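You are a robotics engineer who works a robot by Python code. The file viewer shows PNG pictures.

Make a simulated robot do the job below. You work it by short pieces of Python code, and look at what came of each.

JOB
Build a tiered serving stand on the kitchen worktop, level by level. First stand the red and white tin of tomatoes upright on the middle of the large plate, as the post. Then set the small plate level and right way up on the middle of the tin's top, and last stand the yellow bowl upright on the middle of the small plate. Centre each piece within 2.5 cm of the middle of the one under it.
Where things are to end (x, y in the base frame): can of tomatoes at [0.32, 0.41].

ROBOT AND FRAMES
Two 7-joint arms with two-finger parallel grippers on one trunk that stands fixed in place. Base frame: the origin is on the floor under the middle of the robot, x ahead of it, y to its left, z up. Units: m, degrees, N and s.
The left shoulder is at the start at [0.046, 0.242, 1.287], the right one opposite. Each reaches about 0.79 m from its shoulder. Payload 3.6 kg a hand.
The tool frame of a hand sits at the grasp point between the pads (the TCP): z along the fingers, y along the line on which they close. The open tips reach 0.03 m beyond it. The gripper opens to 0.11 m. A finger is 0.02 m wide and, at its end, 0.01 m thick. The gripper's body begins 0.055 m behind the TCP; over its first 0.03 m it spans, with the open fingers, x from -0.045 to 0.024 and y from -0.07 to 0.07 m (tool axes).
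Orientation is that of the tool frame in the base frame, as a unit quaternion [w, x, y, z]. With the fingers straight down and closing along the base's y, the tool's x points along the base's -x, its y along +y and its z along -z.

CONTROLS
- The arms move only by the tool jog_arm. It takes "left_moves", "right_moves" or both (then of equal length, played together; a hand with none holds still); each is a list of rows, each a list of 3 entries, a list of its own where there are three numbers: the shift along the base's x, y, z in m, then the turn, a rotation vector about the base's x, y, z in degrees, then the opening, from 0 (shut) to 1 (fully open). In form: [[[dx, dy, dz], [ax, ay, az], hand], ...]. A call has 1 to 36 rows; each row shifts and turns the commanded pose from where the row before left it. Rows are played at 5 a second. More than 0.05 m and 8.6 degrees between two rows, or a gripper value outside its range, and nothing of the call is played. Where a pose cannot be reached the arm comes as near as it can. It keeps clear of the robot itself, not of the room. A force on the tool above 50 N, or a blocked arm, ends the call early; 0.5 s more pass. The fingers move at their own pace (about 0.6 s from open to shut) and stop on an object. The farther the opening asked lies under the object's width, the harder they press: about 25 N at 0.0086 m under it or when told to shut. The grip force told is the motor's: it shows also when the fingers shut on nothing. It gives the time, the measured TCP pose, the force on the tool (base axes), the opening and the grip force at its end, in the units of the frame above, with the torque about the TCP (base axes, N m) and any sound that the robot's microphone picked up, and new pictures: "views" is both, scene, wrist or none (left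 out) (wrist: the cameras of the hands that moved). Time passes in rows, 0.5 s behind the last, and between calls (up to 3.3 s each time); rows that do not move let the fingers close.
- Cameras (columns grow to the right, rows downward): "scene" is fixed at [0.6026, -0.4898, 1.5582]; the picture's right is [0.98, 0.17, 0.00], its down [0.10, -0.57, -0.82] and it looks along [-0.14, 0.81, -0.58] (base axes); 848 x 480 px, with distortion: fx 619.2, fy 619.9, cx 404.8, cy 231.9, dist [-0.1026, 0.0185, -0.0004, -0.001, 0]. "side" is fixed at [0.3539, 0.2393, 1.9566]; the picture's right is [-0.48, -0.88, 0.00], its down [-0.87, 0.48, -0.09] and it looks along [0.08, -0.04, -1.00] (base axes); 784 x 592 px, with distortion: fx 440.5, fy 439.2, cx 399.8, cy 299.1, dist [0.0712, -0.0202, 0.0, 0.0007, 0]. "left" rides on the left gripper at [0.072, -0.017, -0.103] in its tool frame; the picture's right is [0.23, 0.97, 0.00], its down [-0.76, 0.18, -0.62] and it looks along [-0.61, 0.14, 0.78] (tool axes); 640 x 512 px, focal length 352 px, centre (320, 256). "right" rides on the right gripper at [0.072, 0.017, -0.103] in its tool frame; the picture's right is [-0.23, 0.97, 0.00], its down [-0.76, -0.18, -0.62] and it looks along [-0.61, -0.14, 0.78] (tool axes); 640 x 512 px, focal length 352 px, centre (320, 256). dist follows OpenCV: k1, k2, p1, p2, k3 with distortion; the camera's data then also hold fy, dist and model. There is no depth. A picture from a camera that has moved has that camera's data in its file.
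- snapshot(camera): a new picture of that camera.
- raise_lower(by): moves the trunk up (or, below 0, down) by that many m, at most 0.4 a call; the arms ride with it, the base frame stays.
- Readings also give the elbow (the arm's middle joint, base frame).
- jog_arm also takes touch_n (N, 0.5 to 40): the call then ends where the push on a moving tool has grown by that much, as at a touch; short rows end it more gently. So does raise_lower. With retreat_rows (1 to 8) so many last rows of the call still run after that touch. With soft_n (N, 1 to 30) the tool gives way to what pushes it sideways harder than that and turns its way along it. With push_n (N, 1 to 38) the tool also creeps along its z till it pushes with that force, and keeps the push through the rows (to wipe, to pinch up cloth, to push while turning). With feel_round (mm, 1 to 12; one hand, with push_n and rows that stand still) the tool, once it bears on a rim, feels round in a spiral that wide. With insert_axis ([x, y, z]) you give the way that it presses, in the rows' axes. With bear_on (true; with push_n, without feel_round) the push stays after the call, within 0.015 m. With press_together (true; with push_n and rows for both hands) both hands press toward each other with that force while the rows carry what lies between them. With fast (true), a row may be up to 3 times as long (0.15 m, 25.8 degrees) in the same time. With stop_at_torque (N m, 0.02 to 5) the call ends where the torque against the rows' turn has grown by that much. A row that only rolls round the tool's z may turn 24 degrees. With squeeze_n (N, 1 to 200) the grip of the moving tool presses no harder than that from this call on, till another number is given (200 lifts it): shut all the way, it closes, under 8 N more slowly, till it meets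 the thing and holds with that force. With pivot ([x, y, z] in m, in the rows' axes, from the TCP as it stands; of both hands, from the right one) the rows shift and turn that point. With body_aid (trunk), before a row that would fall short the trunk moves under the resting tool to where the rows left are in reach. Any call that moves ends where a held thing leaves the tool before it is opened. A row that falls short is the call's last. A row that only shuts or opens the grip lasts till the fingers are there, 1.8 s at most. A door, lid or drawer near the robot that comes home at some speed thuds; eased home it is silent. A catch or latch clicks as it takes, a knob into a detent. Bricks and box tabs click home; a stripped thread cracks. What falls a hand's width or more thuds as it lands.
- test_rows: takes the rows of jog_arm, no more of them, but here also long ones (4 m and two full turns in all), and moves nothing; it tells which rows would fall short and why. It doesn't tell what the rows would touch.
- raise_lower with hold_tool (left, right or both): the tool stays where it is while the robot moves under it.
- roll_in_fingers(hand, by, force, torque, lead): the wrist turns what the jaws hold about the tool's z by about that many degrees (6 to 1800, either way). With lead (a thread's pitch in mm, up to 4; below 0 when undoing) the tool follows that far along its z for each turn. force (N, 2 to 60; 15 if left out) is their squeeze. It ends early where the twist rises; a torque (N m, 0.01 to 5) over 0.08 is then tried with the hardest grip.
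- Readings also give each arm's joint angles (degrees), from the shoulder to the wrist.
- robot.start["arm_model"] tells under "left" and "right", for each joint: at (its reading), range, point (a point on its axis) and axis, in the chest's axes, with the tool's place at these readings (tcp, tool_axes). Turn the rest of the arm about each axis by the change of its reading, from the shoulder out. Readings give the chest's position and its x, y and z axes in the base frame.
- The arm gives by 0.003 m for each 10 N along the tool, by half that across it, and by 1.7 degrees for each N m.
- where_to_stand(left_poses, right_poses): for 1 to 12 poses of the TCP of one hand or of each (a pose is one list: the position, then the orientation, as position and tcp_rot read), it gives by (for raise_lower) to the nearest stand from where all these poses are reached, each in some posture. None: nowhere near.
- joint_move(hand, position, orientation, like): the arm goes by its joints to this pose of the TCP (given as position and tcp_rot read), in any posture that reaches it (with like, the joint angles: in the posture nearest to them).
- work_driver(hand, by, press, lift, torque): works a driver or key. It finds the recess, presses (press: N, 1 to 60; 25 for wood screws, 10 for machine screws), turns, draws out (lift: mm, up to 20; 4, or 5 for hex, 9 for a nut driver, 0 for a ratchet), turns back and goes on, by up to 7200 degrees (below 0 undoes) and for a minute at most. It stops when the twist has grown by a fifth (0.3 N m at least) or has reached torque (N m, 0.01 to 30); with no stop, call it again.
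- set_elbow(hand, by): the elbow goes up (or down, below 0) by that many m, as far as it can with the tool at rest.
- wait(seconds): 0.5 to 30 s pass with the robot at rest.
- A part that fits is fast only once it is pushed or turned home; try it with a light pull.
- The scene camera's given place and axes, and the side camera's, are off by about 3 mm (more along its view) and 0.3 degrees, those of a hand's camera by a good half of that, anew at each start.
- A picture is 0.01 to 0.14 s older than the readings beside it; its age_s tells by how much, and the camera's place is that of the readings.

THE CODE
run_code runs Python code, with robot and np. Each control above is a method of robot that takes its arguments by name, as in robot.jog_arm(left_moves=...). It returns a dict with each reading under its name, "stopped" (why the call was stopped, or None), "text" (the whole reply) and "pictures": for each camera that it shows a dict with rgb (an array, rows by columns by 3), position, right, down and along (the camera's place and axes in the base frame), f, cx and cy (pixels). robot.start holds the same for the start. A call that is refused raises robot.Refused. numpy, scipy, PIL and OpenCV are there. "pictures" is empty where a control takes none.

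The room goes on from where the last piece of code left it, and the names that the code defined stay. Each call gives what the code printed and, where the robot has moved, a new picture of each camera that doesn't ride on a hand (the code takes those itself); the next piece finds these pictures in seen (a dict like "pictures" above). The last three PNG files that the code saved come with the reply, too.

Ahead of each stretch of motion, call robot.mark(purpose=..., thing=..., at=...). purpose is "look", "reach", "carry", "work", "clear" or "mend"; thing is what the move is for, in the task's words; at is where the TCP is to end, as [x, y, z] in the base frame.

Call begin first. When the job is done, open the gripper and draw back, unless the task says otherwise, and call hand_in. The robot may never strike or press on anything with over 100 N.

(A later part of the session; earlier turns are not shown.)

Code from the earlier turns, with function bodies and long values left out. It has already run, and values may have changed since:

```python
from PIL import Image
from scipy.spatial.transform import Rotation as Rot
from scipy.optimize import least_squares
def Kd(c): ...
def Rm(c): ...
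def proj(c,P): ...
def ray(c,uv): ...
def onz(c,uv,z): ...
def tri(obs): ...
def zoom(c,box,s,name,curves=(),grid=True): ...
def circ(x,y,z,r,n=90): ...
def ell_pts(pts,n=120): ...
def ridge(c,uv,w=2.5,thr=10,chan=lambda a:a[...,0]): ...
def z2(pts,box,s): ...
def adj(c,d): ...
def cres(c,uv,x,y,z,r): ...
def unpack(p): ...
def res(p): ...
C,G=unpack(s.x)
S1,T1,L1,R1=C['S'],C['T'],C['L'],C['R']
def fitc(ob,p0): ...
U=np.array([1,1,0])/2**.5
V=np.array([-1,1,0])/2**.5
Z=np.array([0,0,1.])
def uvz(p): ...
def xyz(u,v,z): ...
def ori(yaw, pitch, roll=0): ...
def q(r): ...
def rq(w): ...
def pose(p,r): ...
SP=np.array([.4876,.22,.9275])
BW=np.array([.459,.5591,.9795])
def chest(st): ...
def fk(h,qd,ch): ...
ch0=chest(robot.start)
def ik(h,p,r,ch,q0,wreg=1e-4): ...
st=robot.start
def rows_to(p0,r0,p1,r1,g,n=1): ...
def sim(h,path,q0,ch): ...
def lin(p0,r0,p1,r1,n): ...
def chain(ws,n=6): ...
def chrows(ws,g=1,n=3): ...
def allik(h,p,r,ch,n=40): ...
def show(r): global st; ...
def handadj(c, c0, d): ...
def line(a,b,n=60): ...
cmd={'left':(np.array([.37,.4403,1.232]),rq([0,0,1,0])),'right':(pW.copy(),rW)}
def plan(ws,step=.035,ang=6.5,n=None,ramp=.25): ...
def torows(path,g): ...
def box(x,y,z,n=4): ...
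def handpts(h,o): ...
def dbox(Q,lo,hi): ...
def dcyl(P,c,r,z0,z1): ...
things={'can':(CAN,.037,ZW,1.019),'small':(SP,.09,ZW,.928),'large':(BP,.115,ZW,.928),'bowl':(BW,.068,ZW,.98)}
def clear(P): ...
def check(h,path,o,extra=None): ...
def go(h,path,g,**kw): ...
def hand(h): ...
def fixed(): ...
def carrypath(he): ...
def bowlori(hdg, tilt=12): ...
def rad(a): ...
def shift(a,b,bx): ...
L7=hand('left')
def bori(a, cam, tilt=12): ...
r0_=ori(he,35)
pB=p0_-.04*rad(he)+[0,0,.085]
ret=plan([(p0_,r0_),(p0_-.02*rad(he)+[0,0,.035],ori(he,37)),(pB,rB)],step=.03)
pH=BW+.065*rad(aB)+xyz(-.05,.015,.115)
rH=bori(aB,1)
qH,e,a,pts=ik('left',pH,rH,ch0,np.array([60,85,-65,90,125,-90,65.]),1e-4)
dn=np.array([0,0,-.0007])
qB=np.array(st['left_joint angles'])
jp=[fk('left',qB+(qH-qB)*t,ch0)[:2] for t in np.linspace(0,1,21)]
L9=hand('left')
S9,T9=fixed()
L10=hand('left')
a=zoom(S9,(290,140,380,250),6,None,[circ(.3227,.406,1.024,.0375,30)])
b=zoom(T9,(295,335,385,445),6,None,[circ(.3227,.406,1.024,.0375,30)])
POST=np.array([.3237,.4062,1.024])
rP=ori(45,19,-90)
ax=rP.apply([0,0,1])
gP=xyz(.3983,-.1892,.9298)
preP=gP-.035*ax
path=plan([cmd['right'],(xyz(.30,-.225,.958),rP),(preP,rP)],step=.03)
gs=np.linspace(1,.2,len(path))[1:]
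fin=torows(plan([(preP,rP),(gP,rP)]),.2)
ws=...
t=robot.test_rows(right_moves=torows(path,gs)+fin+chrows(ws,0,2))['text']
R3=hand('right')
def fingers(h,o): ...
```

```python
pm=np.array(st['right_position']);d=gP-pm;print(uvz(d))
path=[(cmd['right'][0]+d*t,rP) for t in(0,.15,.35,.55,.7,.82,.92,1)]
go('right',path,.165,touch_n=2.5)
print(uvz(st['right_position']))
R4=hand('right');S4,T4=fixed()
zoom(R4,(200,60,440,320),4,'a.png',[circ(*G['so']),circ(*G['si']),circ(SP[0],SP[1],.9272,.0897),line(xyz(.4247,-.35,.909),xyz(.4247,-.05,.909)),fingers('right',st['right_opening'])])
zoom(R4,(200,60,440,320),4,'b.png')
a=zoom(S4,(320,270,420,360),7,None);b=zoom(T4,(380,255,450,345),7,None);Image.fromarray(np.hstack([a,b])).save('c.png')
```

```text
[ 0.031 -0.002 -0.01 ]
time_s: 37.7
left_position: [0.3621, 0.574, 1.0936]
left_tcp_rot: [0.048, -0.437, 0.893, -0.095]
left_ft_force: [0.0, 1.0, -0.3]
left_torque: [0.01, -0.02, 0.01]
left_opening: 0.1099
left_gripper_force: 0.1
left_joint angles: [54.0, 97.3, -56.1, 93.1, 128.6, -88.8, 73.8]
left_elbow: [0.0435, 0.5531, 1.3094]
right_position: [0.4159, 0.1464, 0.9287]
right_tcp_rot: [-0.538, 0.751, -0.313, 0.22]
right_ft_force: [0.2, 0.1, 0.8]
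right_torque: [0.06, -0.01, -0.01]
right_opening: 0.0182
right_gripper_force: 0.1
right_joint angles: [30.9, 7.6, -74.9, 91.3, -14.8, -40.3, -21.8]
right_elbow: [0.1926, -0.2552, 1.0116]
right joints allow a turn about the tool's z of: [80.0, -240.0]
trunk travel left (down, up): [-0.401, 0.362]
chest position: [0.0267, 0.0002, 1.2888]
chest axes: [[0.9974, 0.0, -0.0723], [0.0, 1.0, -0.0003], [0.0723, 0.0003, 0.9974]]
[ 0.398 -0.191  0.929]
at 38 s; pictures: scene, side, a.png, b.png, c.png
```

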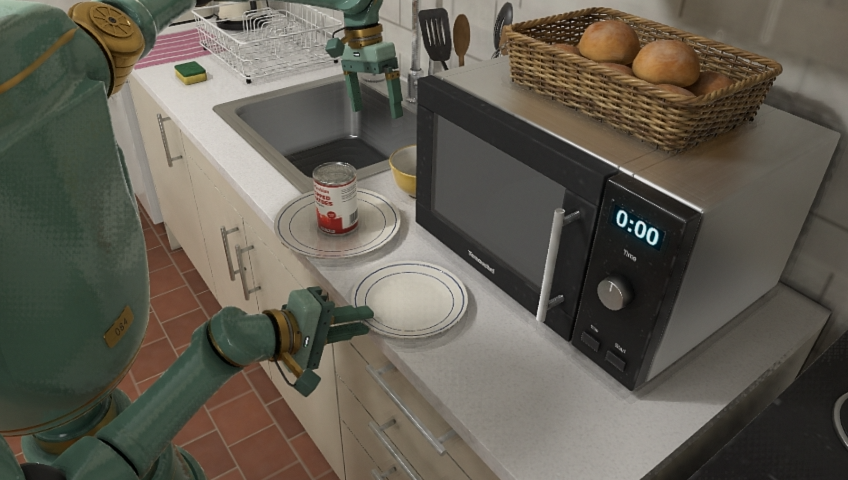

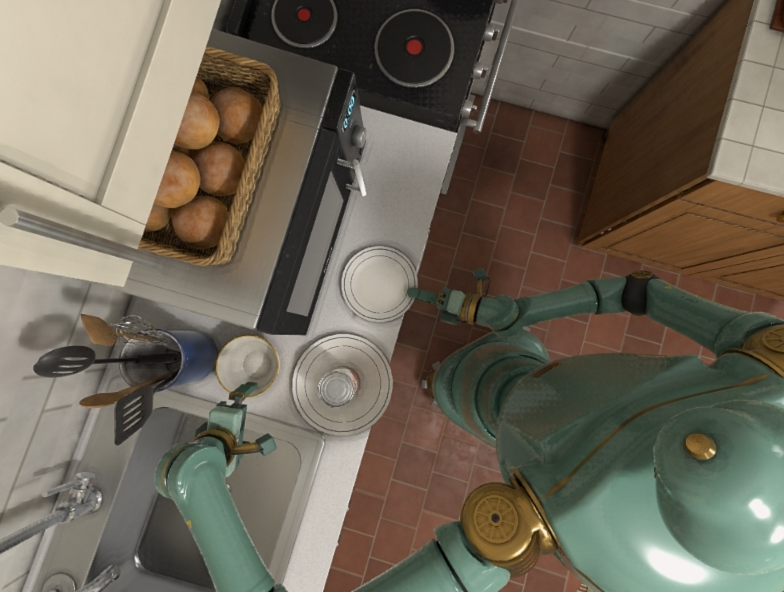

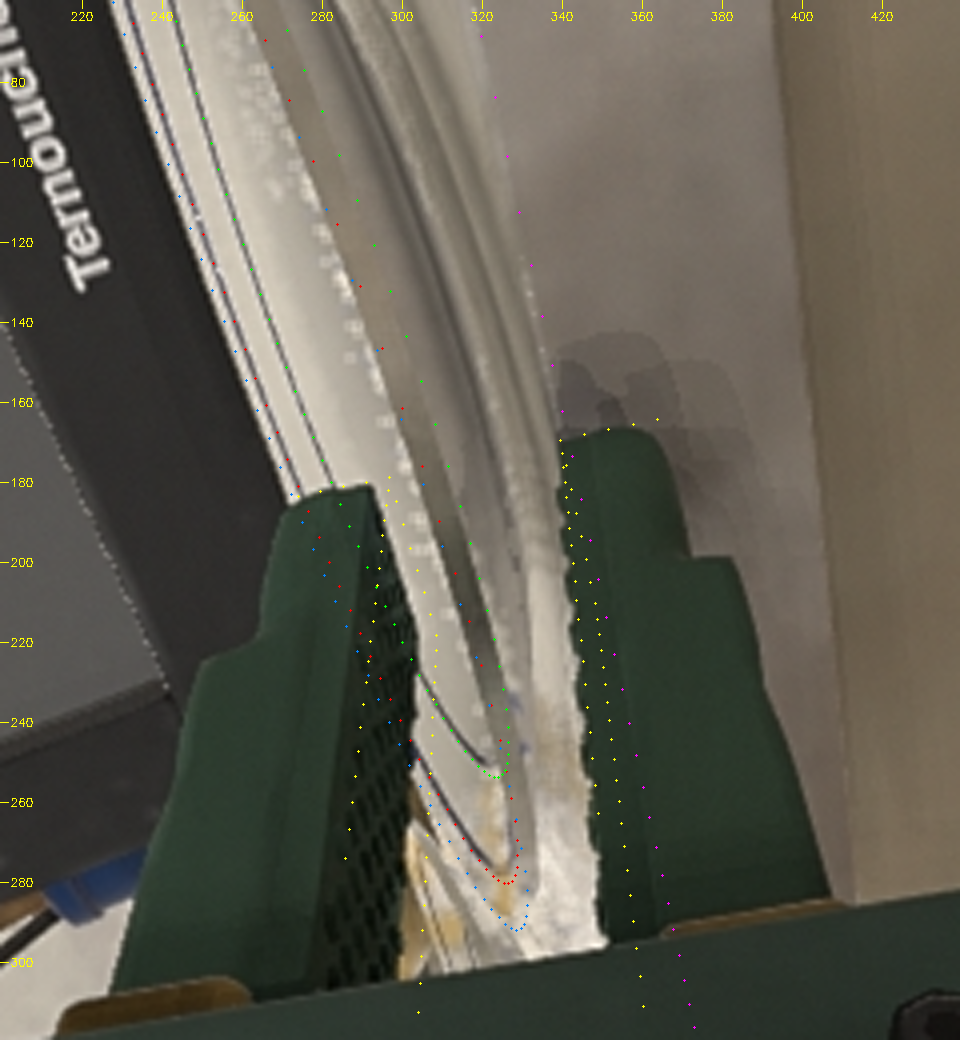

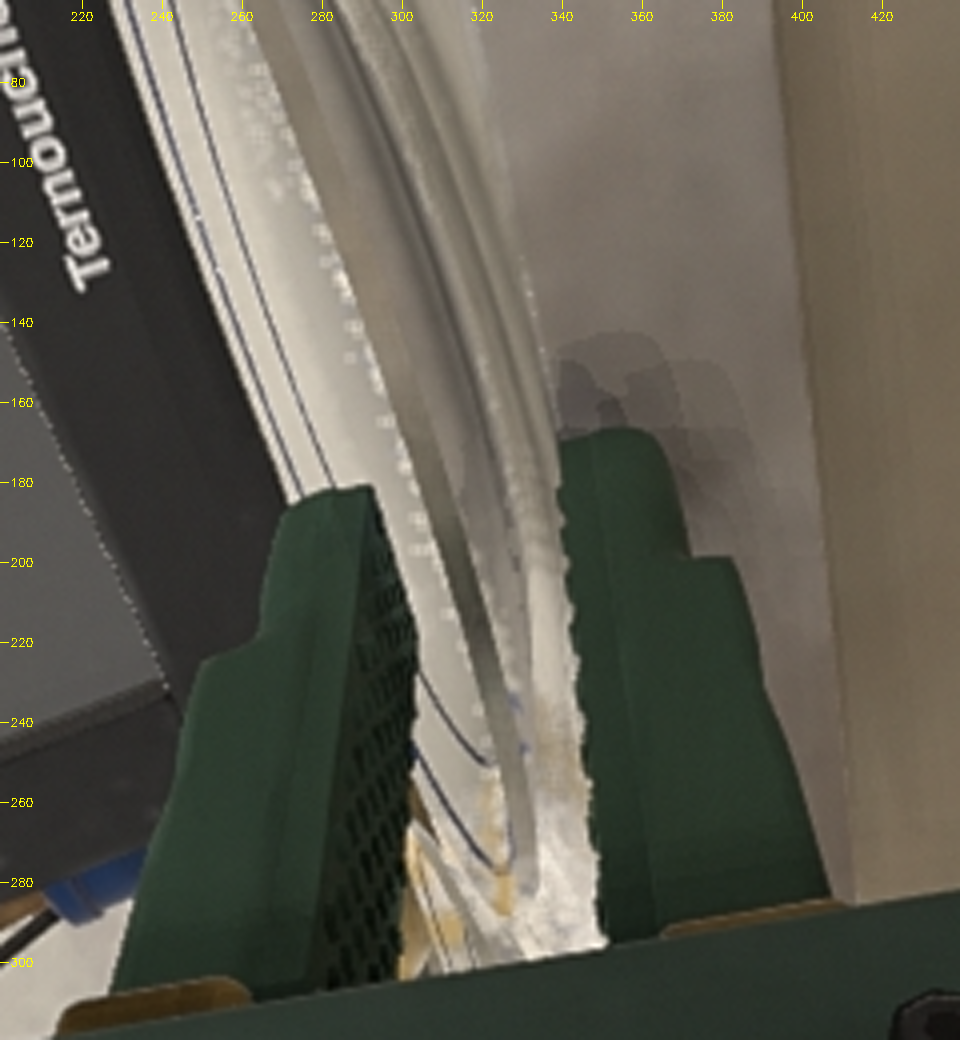

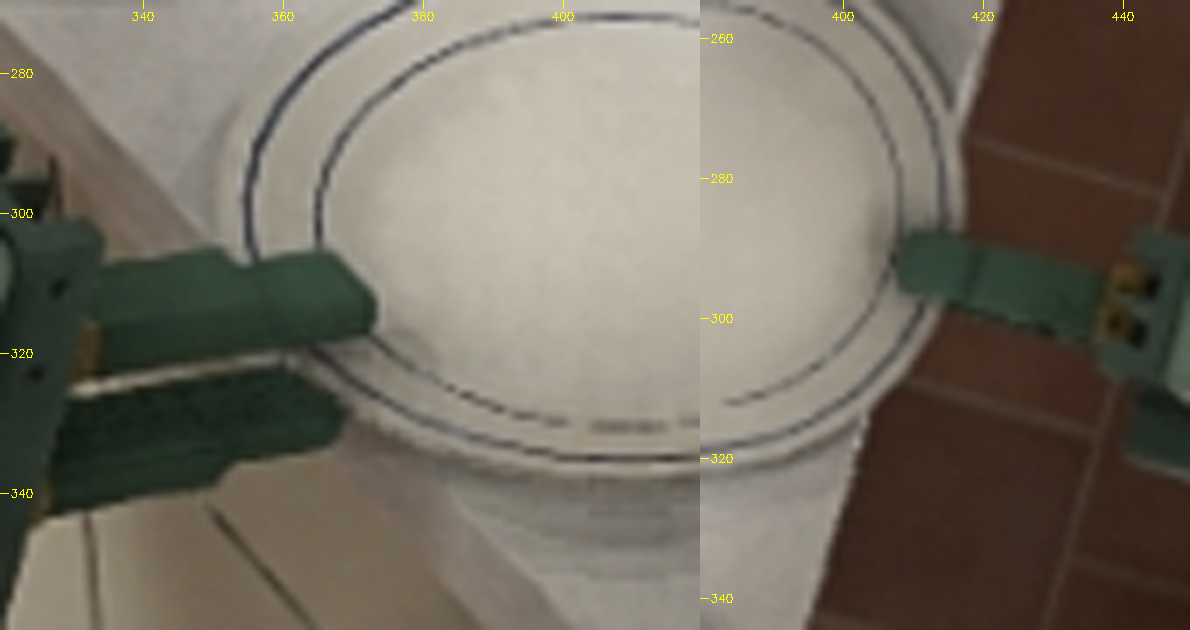

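```python
p0_=cmd['right'][0];up=-rP.apply([0,1,0]);print(up)
p1_=p0_+.003*ax+.0008*up+.001*V
path=[(p0_,rP),(p0_+.0008*up+.0005*V,rP),(p0_+.0015*ax+.0008*up+.001*V,rP),(p1_,rP),(p1_,rP),(p1_,rP),(p1_,rP),(p1_,rP)]
go('right',path,[.08,.08,.08,0,0,0,0])
print(uvz(st['right_position']))
R5=hand('right');S5,T5=fixed()
zoom(R5,(200,60,440,320),4,'a.png',[circ(*G['so']),circ(*G['si']),circ(SP[0],SP[1],.9272,.0897),line(xyz(.4247,-.35,.909),xyz(.4247,-.05,.909))])
zoom(S5,(320,240,490,360),6,'b.png',[circ(*G['so'],40)])
```

```text
[0.23  0.23  0.946]
time_s: 39.7
left_position: [0.3617, 0.5738, 1.0938]
left_tcp_rot: [0.048, -0.437, 0.893, -0.095]
left_ft_force: [-0.4, 0.3, 0.9]
left_mean force: [0.1, 0.18, 0.23]
left_torque: [-0.01, 0.02, -0.02]
left_opening: 0.1099
left_gripper_force: 0.1
left_joint angles: [54.0, 97.3, -56.1, 93.1, 128.6, -88.8, 73.7]
left_elbow: [0.0435, 0.5531, 1.3094]
right_position: [0.4163, 0.1483, 0.9305]
right_tcp_rot: [-0.54, 0.749, -0.313, 0.222]
right_ft_force: [-1.2, -1.3, 3.7]
right_mean force: [-1.08, -1.41, 3.72]
right_torque: [0.0, 0.01, -0.03]
right_opening: 0.0037
right_gripper_force: 25.3
right_joint angles: [31.0, 7.1, -74.7, 90.7, -15.3, -40.0, -21.7]
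right_elbow: [0.192, -0.2544, 1.011]
right joints allow a turn about the tool's z of: [80.0, -240.0]
trunk travel left (down, up): [-0.401, 0.362]
chest position: [0.0263, -0.0, 1.2888]
chest axes: [[0.9974, 0.0, -0.0719], [0.0, 1.0, 0.0], [0.0719, 0.0, 0.9974]]
[ 0.399 -0.19   0.93 ]
at 40 s; pictures: scene, side, a.png, b.png
```

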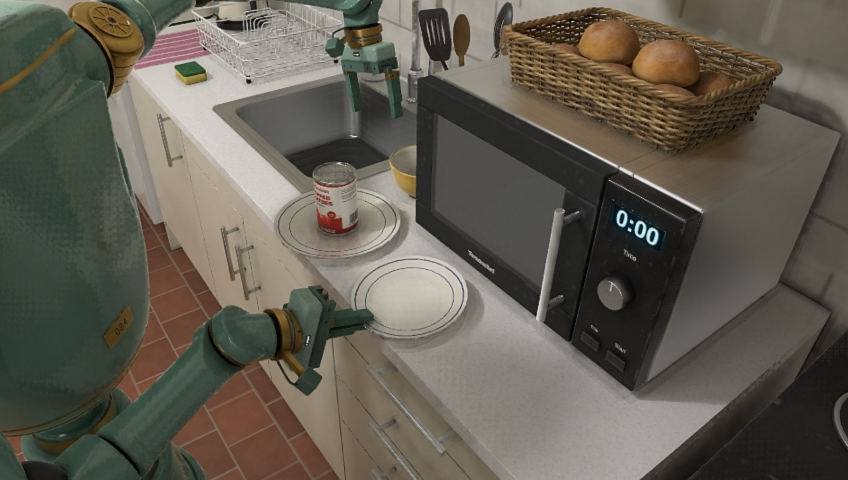

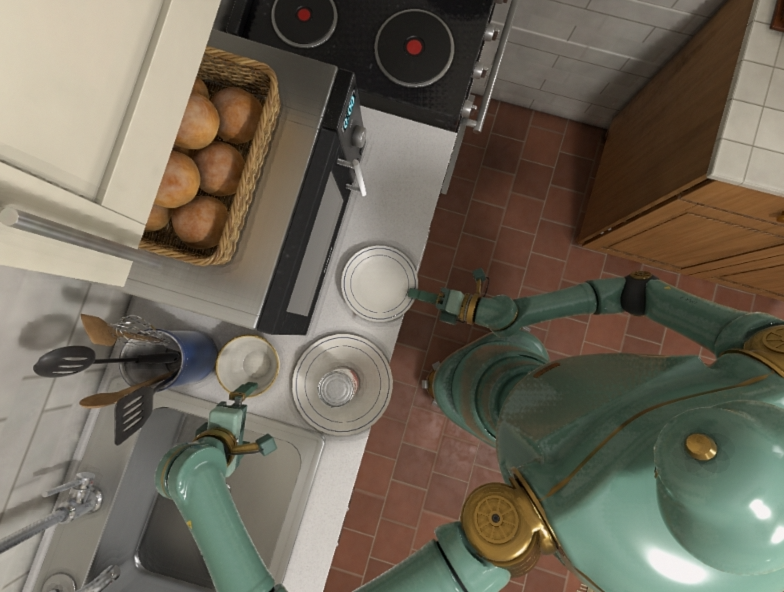

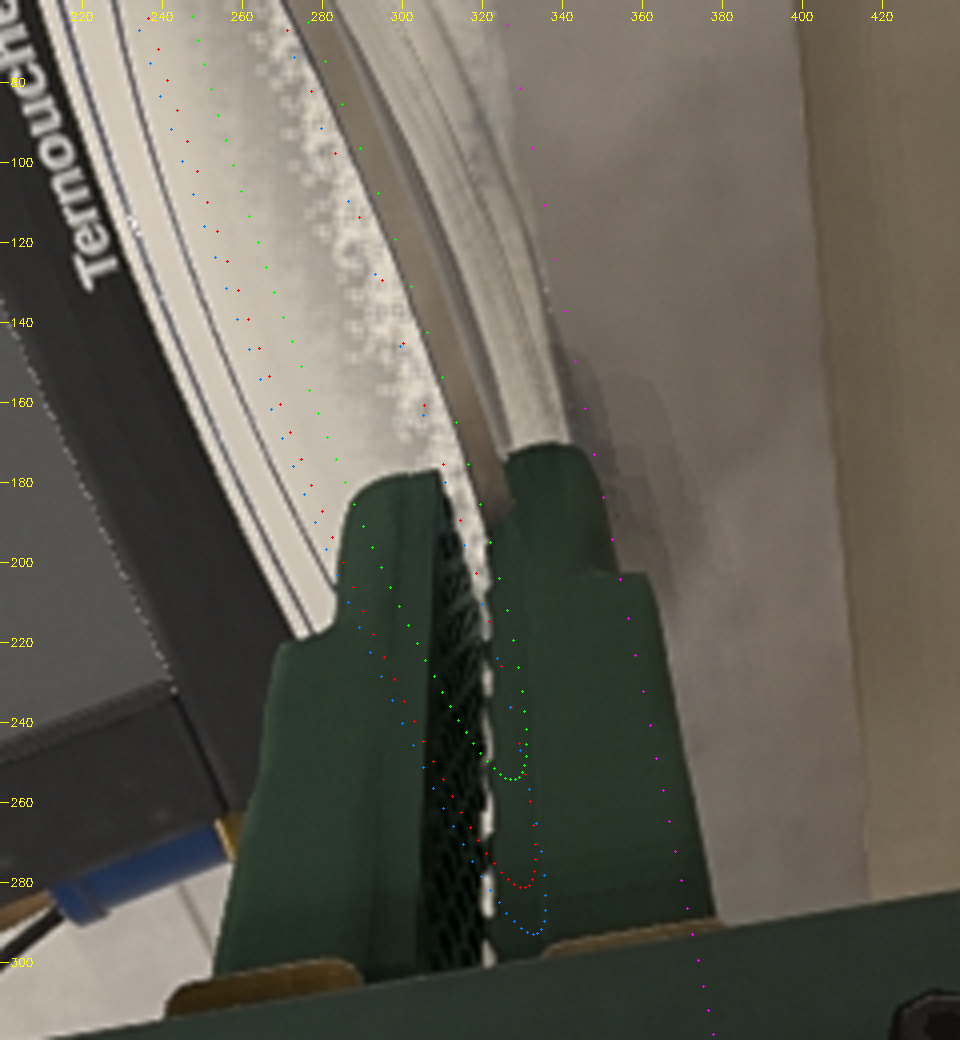

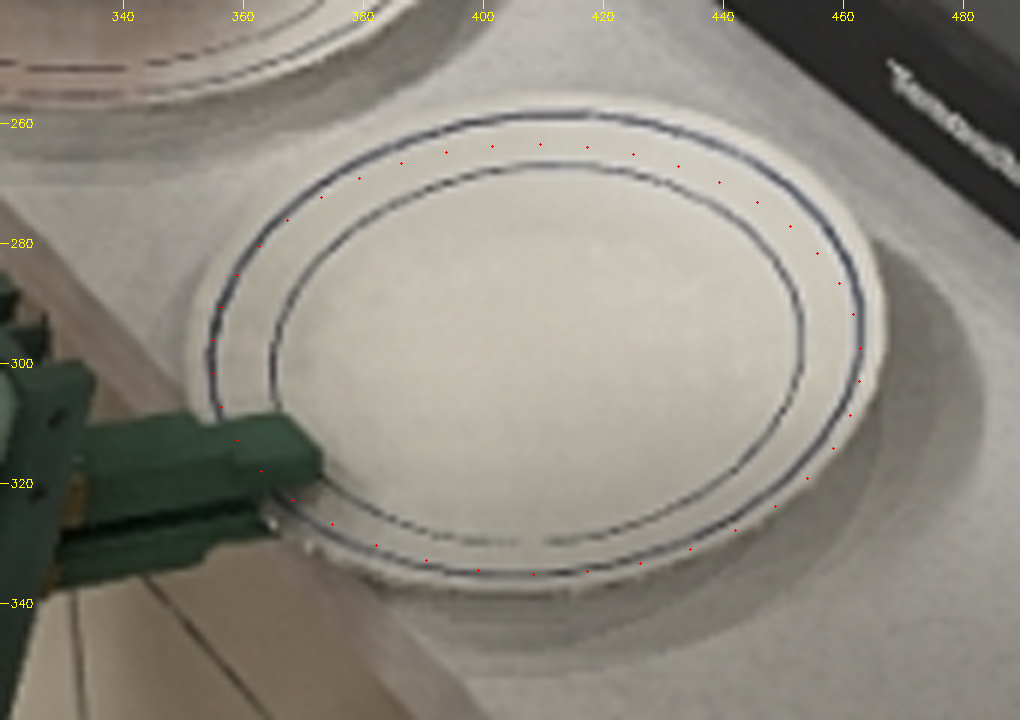

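```python
RO,RI=G['so'][3],G['si'][3];DZ=G['si'][2]-G['so'][2]
def ring(x,which,n=120):
    r,dz=(RO,0) if which==0 else (RI,DZ)
    return np.array(x[:3])+Rot.from_rotvec([x[3],x[4],0]).apply(circ(0,0,dz,r,n))
def dcurve(uv,C):
    d=uv[:,None]-C[None];i=np.argmin((d**2).sum(2),1);t=np.roll(C,-1,0)-np.roll(C,1,0);t=t[i]/np.linalg.norm(t[i],axis=1,keepdims=True)
    e=uv-C[i];return e[:,0]*t[:,1]-e[:,1]*t[:,0]
def fitplate(cs,x0,ws=(3.5,2.5,1.5),rings=(0,1)):
    x=np.array(x0,float)
    for w in ws:
        ob=[(c,k,ridge(c,proj(c,ring(x,k)),w,8)) for c in cs for k in rings];ob=[o for o in ob if len(o[2])>8]
        s=least_squares(lambda p:np.concatenate([dcurve(uv,proj(c,ring(p,k,400))) for c,k,uv in ob]),x,loss='cauchy',f_scale=.4,x_scale=[.003]*3+[.03]*2);x=s.x
    n=Rot.from_rotvec([x[3],x[4],0]).apply(Z)
    print('centre',x[:3].round(4).tolist(),'tilt',np.degrees(np.arccos(n[2])).round(2),'normal',n.round(4).tolist(),[len(o[2]) for o in ob],np.median(np.abs(s.fun)).round(2));return x,n
w=-np.radians(4)*V
x5,n5=fitplate([S5,T5],[SP[0],SP[1],.9305,w[0],w[1]]);print(np.degrees([n5@U,n5@V]))
zoom(R5,(180,0,440,320),3,'a.png',[ring(x5,0),ring(x5,1)])
```

```text
centre [0.4871, 0.2192, 0.9311] tilt 5.93 normal [-0.0706, -0.0755, 0.9946] [110, 110, 113, 111] 0.1
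[-5.92 -0.2 ]
at 40 s; pictures: a.png
```

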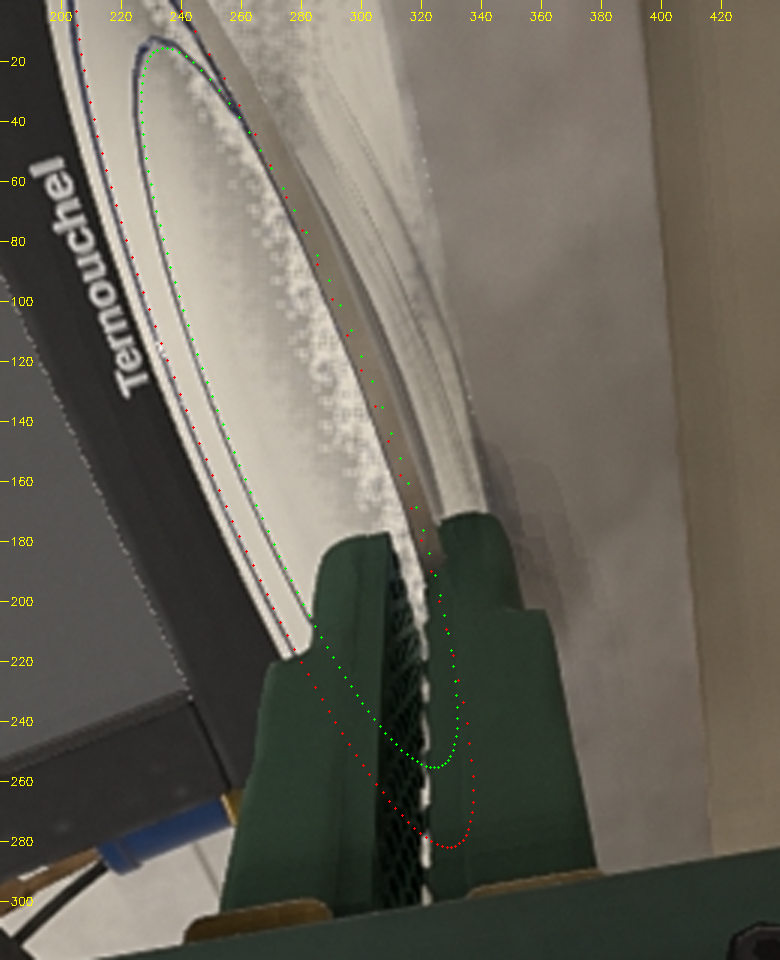

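```python
robot.mark(purpose='carry',thing='small plate',at=(POST-.101*rad(88)+[0,0,.024]).tolist())
p0_=cmd['right'][0]
path=plan([(p0_,rP),(p0_+[0,0,.008],ori(45,19.5,-90)),(p0_+[0,0,.028],ori(45,24,-90))],n=7)
go('right',path,0)
R6=hand('right');S6,T6=fixed()
x6,n6=fitplate([S6,T6],[SP[0]-.001,SP[1]-.001,.9515,0,0],ws=(5,3.5,2.5,1.5));print(np.degrees([n6@U,n6@V]))
zoom(R6,(180,0,440,320),3,'a.png',[ring(x6,0),ring(x6,1)]);zoom(S6,(320,230,490,350),6,'b.png',[ring(x6,0,40),ring(x6,1,40)])
print(shift(R5,R6,(225,20,262,120)))
```

```text
time_s: 41.6
left_position: [0.3622, 0.5741, 1.0935]
left_tcp_rot: [0.048, -0.437, 0.893, -0.095]
left_ft_force: [-0.3, 0.1, -0.1]
left_torque: [0.03, 0.01, -0.01]
left_opening: 0.1099
left_gripper_force: 0.0
left_joint angles: [54.0, 97.3, -56.0, 93.1, 128.7, -88.8, 73.8]
left_elbow: [0.0435, 0.5531, 1.3094]
right_position: [0.4178, 0.1493, 0.9574]
right_tcp_rot: [-0.504, 0.775, -0.321, 0.206]
right_ft_force: [0.8, -0.1, -1.8]
right_torque: [-0.15, 0.2, -0.04]
right_opening: 0.0037
right_gripper_force: 24.7
right_joint angles: [35.8, 7.5, -75.7, 96.8, 1.6, -51.6, -26.4]
right_elbow: [0.2165, -0.253, 1.0258]
right joints allow a turn about the tool's z of: [70.0, -240.0]
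trunk travel left (down, up): [-0.401, 0.362]
chest position: [0.0268, 0.0003, 1.2888]
chest axes: [[0.9974, 0.0, -0.0723], [0.0, 1.0, -0.0004], [0.0723, 0.0004, 0.9974]]
centre [0.4871, 0.2193, 0.9482] tilt 0.4 normal [-0.0007, -0.0069, 1.0] [108, 110, 111, 113] 0.1
[-0.305 -0.252]
(1, -1, 0.87)
at 42 s; pictures: scene, side, a.png, b.png
```

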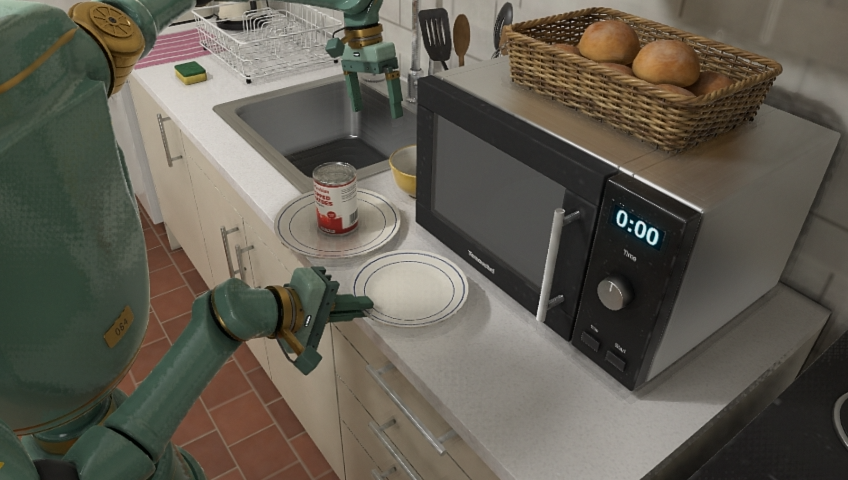

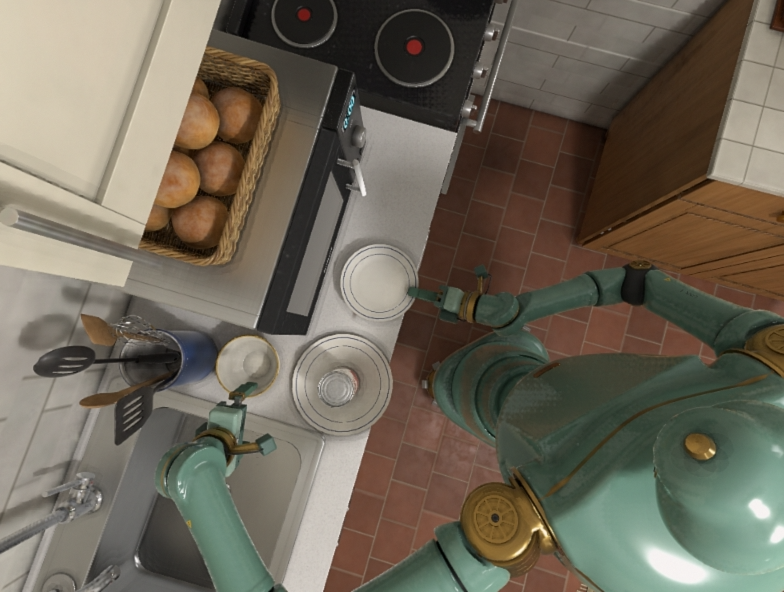

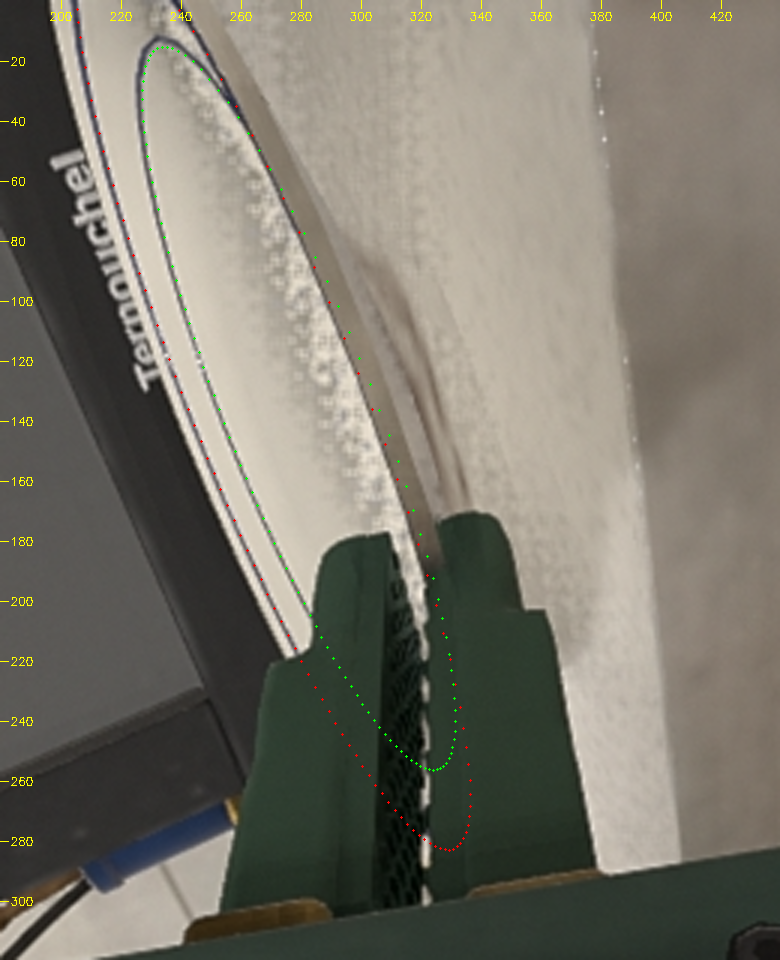

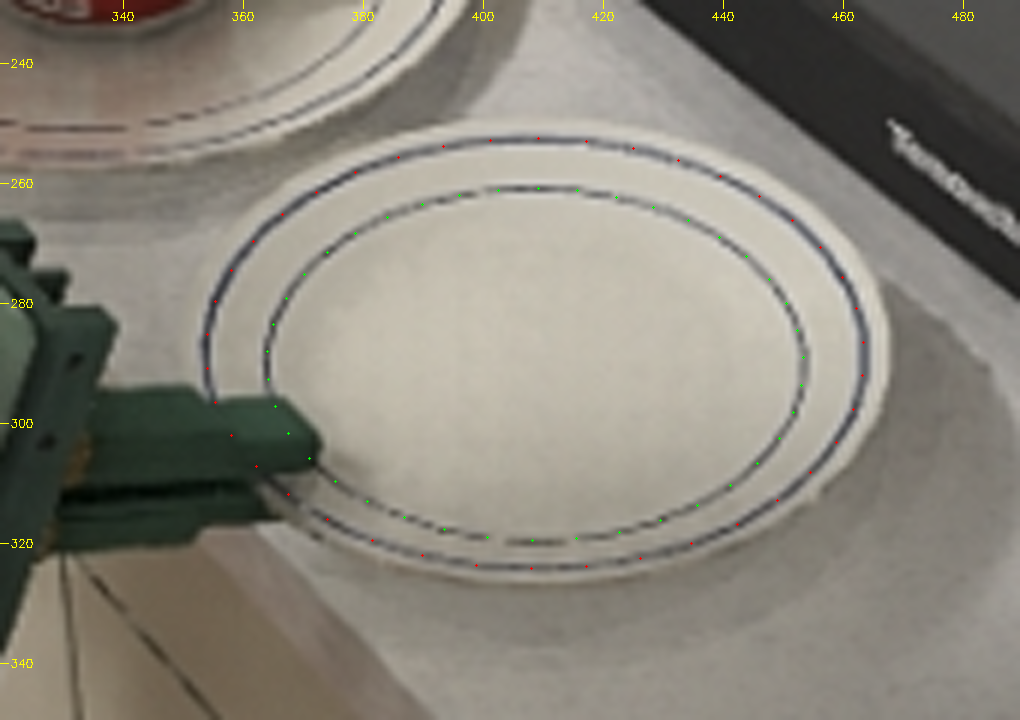

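```python
things.pop('small')
pm=np.array(st['right_position']);rm=rq(st['right_tcp_rot'])
offP=rm.inv().apply(x6[:3]-pm)
plpts=rm.inv().apply(np.vstack([circ(x6[0],x6[1],x6[2]+.002,.09,24),circ(x6[0],x6[1],x6[2]-.0167,.055,24),circ(x6[0],x6[1],x6[2]-.009,.074,24)])-pm)
hP=85
cw=[(cmd['right'][0]+cmd['right'][1].apply(offP),cmd['right'][1]),(np.array([.478,.228,1.01]),ori(48,24,-90)),(np.array([.44,.268,1.06]),ori(58,24,-90)),(np.array([.362,.358,1.068]),ori(77,24,-90)),(np.r_[POST[:2],1.056],ori(hP,24,-90))]
cp=plan(cw,step=.017,ang=3)
path=[(p-r.apply(offP),r) for p,r in cp];print(len(path))
check('right',path,.004,np.vstack([plpts,handpts('right',.004)]))
e=path[-1]
t=robot.test_rows(right_moves=torows(path,0)+[[[0,0,-.02],[0,0,0],0],[(-.06*e[1].apply([0,0,1])).tolist(),[0,0,0],.3]])['text'];print(t);assert t.startswith('every')
robot.mark(purpose='carry',thing='small plate',at=(e[0]-[0,0,.015]).tolist())
go('right',path,0)
R7=hand('right');S7,T7=fixed()
x7,n7=fitplate([S7,T7],[POST[0],POST[1],1.056,0,0],ws=(5,3.5,2.5,1.5))
zoom(R7,(150,0,520,320),3,'a.png',[ring(x7,0),ring(x7,1),circ(*POST,.0375)]);zoom(S7,(240,100,420,280),5,'b.png',[ring(x7,0,40),ring(x7,1,40)])
```

```text
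27
{'top': (0.024, 0), 'mw': (0.034, 18), 'handle': (0.105, 2), 'large': (0.049, 0), 'bowl': (0.091, 26), 'can': (0.019, 23)}
every row is in reach
time_s: 47.7
left_position: [0.3605, 0.5742, 1.0941]
left_tcp_rot: [0.048, -0.437, 0.893, -0.095]
left_ft_force: [0.9, 0.1, -0.1]
left_torque: [0.05, -0.01, 0.01]
left_opening: 0.1099
left_gripper_force: 0.1
left_joint angles: [54.0, 97.3, -56.1, 93.0, 128.6, -88.8, 73.7]
left_elbow: [0.0448, 0.5504, 1.3094]
right_position: [0.3157, 0.3082, 1.065]
right_tcp_rot: [-0.545, 0.837, -0.039, 0.025]
right_ft_force: [-0.1, 0.3, -2.8]
right_torque: [-0.28, 0.02, 0.01]
right_opening: 0.0037
right_gripper_force: 25.2
right_joint angles: [64.4, -10.8, -90.1, 86.7, 47.0, -34.5, -56.6]
right_elbow: [0.3079, -0.1564, 1.1396]
right joints allow a turn about the tool's z of: [80.0, -230.0]
trunk travel left (down, up): [-0.401, 0.362]
chest position: [0.0268, 0.0005, 1.2891]
chest axes: [[0.9974, 0.0, -0.0722], [0.0, 1.0, -0.0005], [0.0722, 0.0005, 0.9974]]
centre [0.3243, 0.4084, 1.0548] tilt 0.26 normal [0.0011, -0.0045, 1.0] [69, 74, 113, 114] 0.1
at 48 s; pictures: scene, side, a.png, b.png
```

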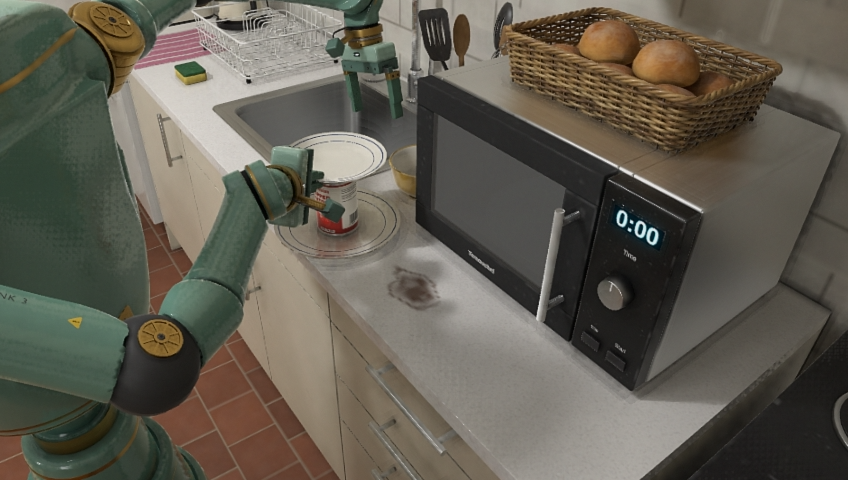

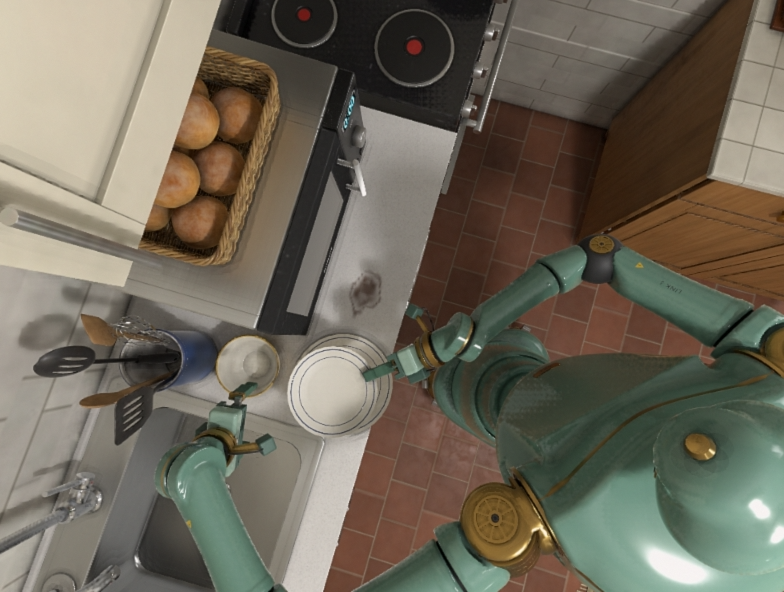

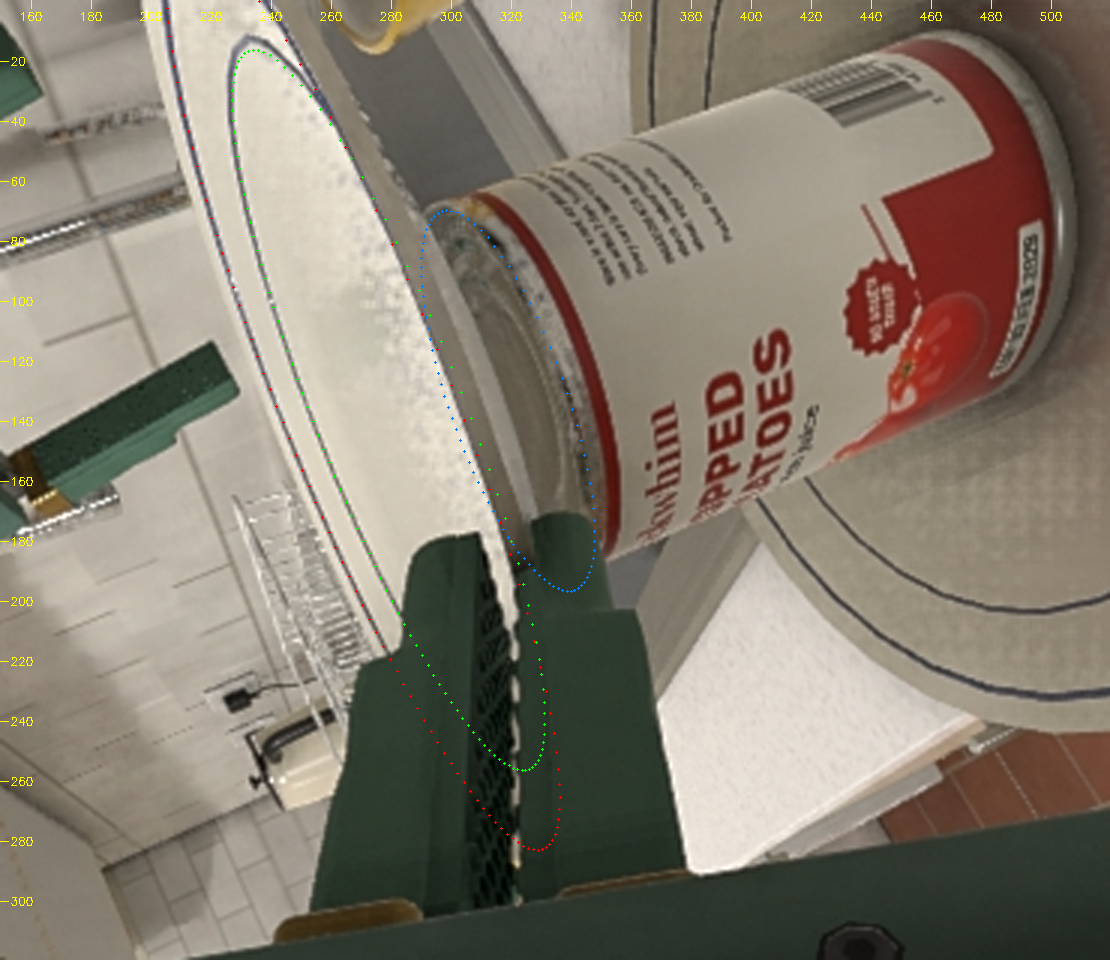

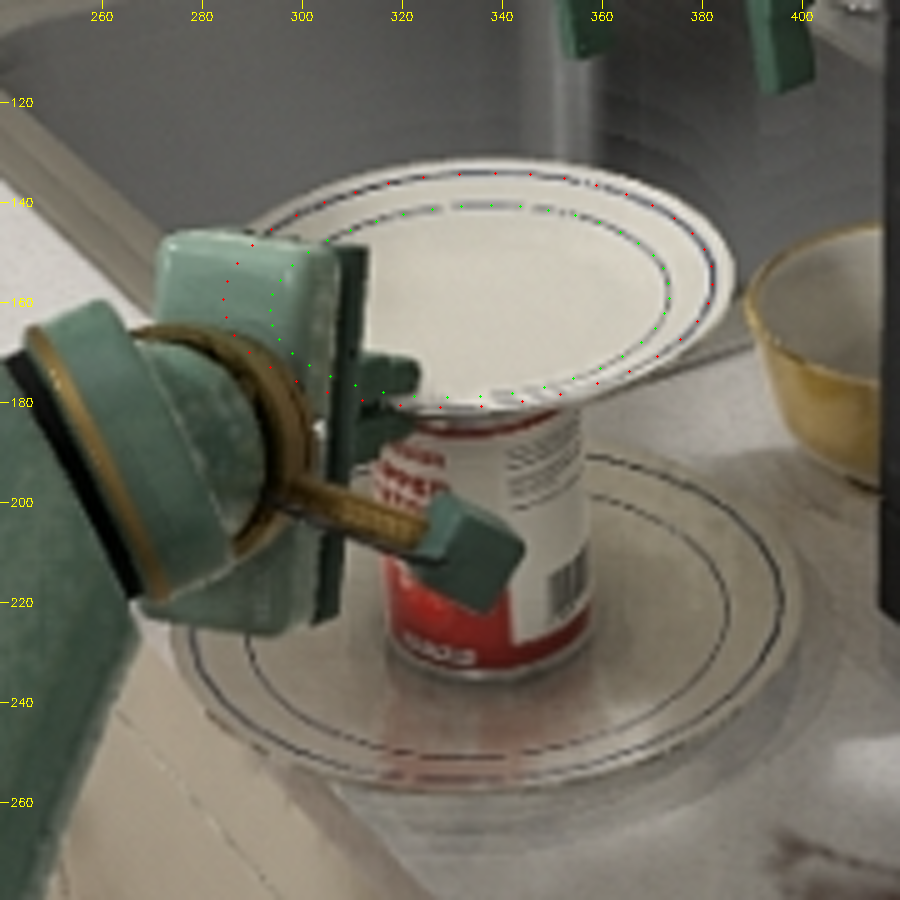

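```python
p0_,r0_=cmd['right']
path=[(p0_+d,r0_) for d in np.array([[0,0,0],[-.0003,-.001,-.004],[-.0006,-.002,-.008]]+[[-.0006,-.002,-z] for z in np.arange(.0095,.0225,.0015)])]
go('right',path,0,touch_n=2.0)
R8=hand('right');S8,T8=fixed()
x8,n8=fitplate([S8,T8],[POST[0],POST[1],x7[2]+st['right_position'][2]-1.065,0,0])
zoom(R8,(150,0,520,320),3,'a.png',[ring(x8,0),circ(*POST,.0375)])
```

```text
time_s: 50.0
left_position: [0.3605, 0.574, 1.0941]
left_tcp_rot: [0.048, -0.437, 0.893, -0.095]
left_ft_force: [-0.1, -0.2, -0.2]
left_torque: [0.01, -0.01, 0.03]
left_opening: 0.1099
left_gripper_force: 0.0
left_joint angles: [54.0, 97.3, -56.1, 93.0, 128.6, -88.8, 73.7]
left_elbow: [0.0433, 0.5512, 1.3091]
right_position: [0.3137, 0.3054, 1.0505]
right_tcp_rot: [-0.546, 0.836, -0.037, 0.024]
right_ft_force: [-0.9, 0.8, -0.4]
right_torque: [-0.13, 0.04, 0.04]
right_opening: 0.0037
right_gripper_force: 24.9
right_joint angles: [63.0, -10.3, -91.1, 86.1, 45.5, -32.9, -57.3]
right_elbow: [0.3045, -0.1578, 1.1324]
right joints allow a turn about the tool's z of: [80.0, -220.0]
trunk travel left (down, up): [-0.402, 0.361]
chest position: [0.0267, 0.0004, 1.2891]
chest axes: [[0.9974, 0.0, -0.0721], [0.0, 1.0, -0.0004], [0.0721, 0.0004, 0.9974]]
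stopped in row 9 (right hand): the force on the tool changed by as much as was asked; the commanded pose now lies on the row's line, as far along as the tool got
centre [0.3222, 0.406, 1.0414] tilt 0.61 normal [-0.0004, -0.0107, 0.9999] [73, 76, 113, 113] 0.1
at 50 s; pictures: scene, side, a.png
```

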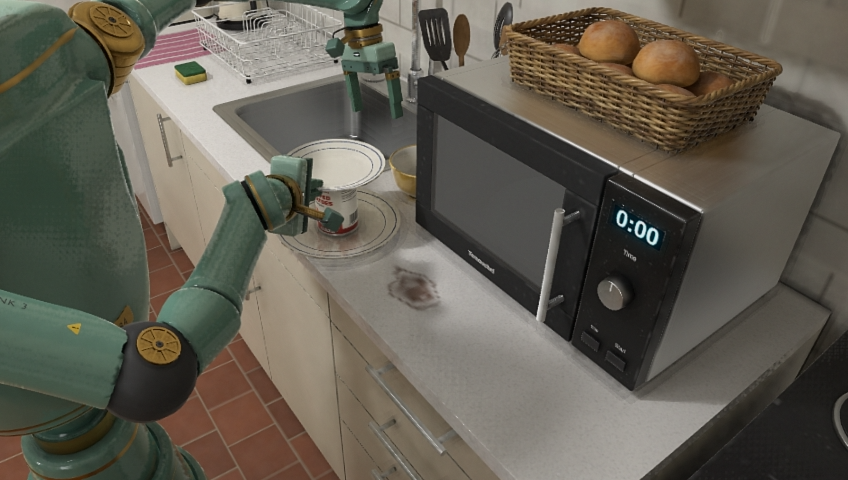

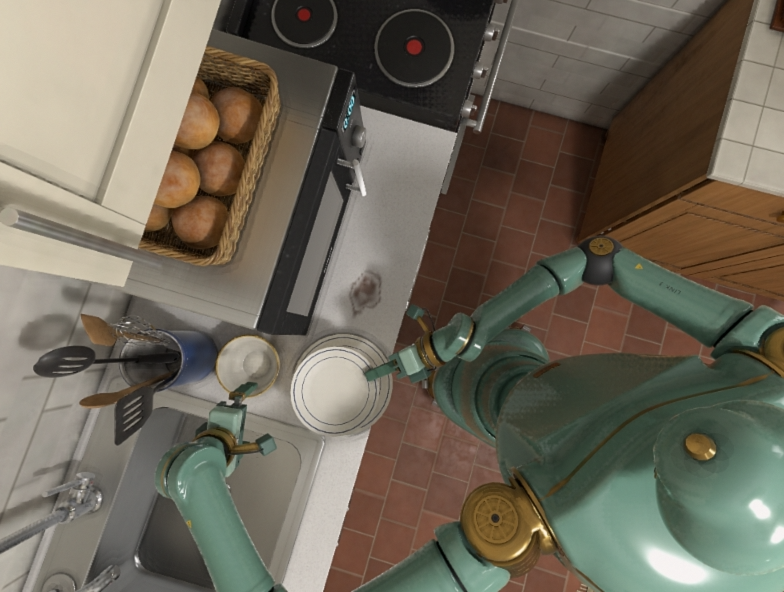

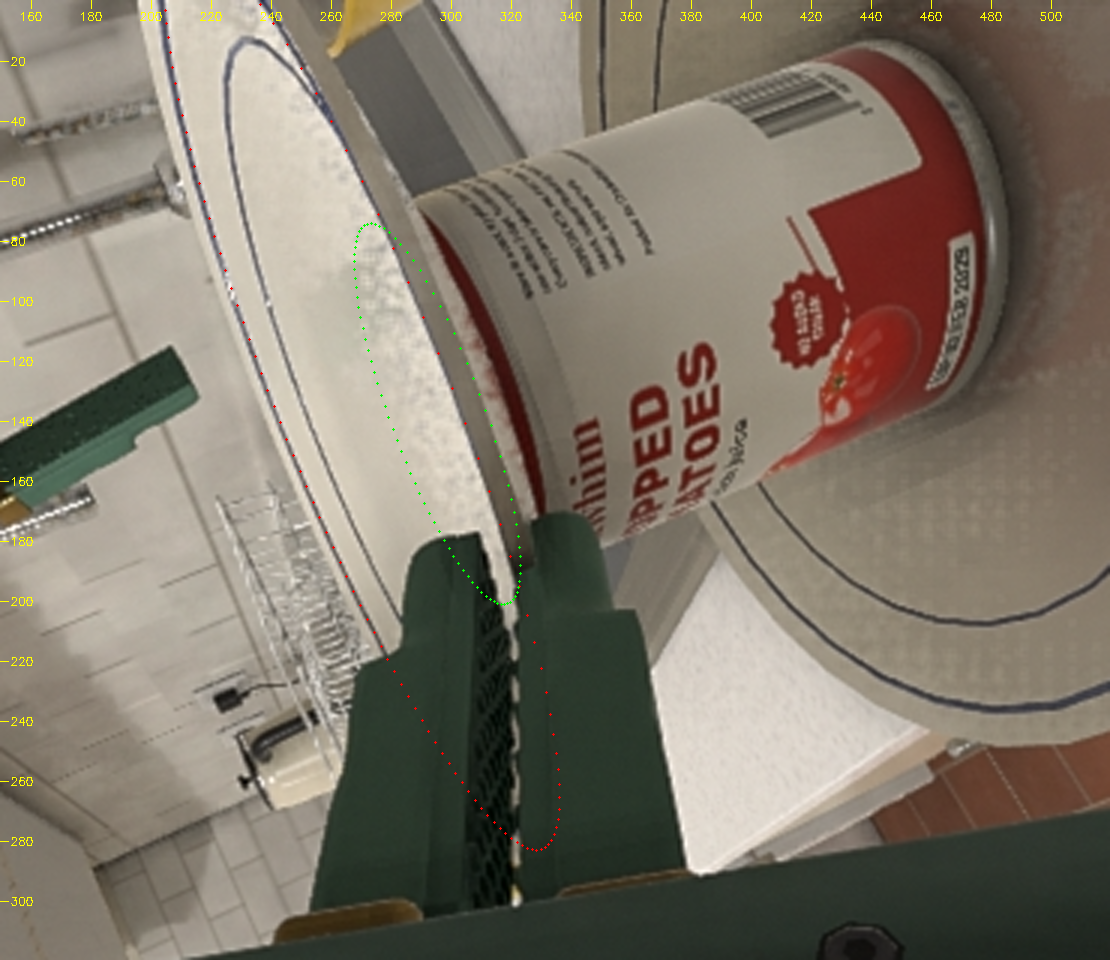

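```python
bw,e=fitc([(L10,z2([(268,265),(300,172),(405,131),(520,180),(600,270),(630,370),(600,455),(500,500),(400,475)],(0,0),2)),
 (L9,z2([(951,363),(985,322),(1080,291),(1200,282),(1000,405),(1150,421),(1250,417)],(0,0),2)),
 (T1,z2([(63,545),(190,421),(319,535),(100,460),(280,453)],(200,230),4))],[.459,.559,.98,.067]);print(bw.round(4).tolist(),e)
def env(c,uv,zs):
    out=[]
    for z in zs: out.append(np.min(np.linalg.norm(onz(c,uv,z)[:,:2]-bw[:2],axis=1)))
    return np.round(out,4)
zs=[.975,.97,.965,.96,.955,.95,.94,.93,.92]
def dense(p):p=np.array(p,float);return np.vstack([line(a,b,20) for a,b in zip(p[:-1],p[1:])])
print(zs)
print(env(L7,z2(dense([(1072,473),(1095,428),(1118,385),(1140,345),(1170,317),(1210,290),(1260,268)]),(0,0),2),zs).tolist())
print(env(L9,z2(dense([(953,355),(970,310),(990,262),(1020,218),(1060,187),(1120,160),(1200,143)]),(0,0),2),zs).tolist())
S8z=zoom(S8,(380,0,520,200),5,'a.png');zoom(T8,(60,310,300,470),5,'b.png')
```

```text
[0.4585, 0.5597, 0.9824, 0.0671] [ 1.5 -0.   0.3  3.7  2.2 -1.5 -1.7  0.3  0.9 -1.3 -2.5 -2.   1.2 -1.  -0.1 -1.6  0.8 -0.2 -2.   0.2 -1.3]
[0.975, 0.97, 0.965, 0.96, 0.955, 0.95, 0.94, 0.93, 0.92]
[0.0672, 0.0661, 0.065, 0.0638, 0.0625, 0.0613, 0.0588, 0.0521, 0.0404]
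[0.0663, 0.0652, 0.064, 0.0628, 0.0615, 0.0602, 0.0565, 0.0505, 0.0361]
at 50 s; pictures: a.png, b.png
```

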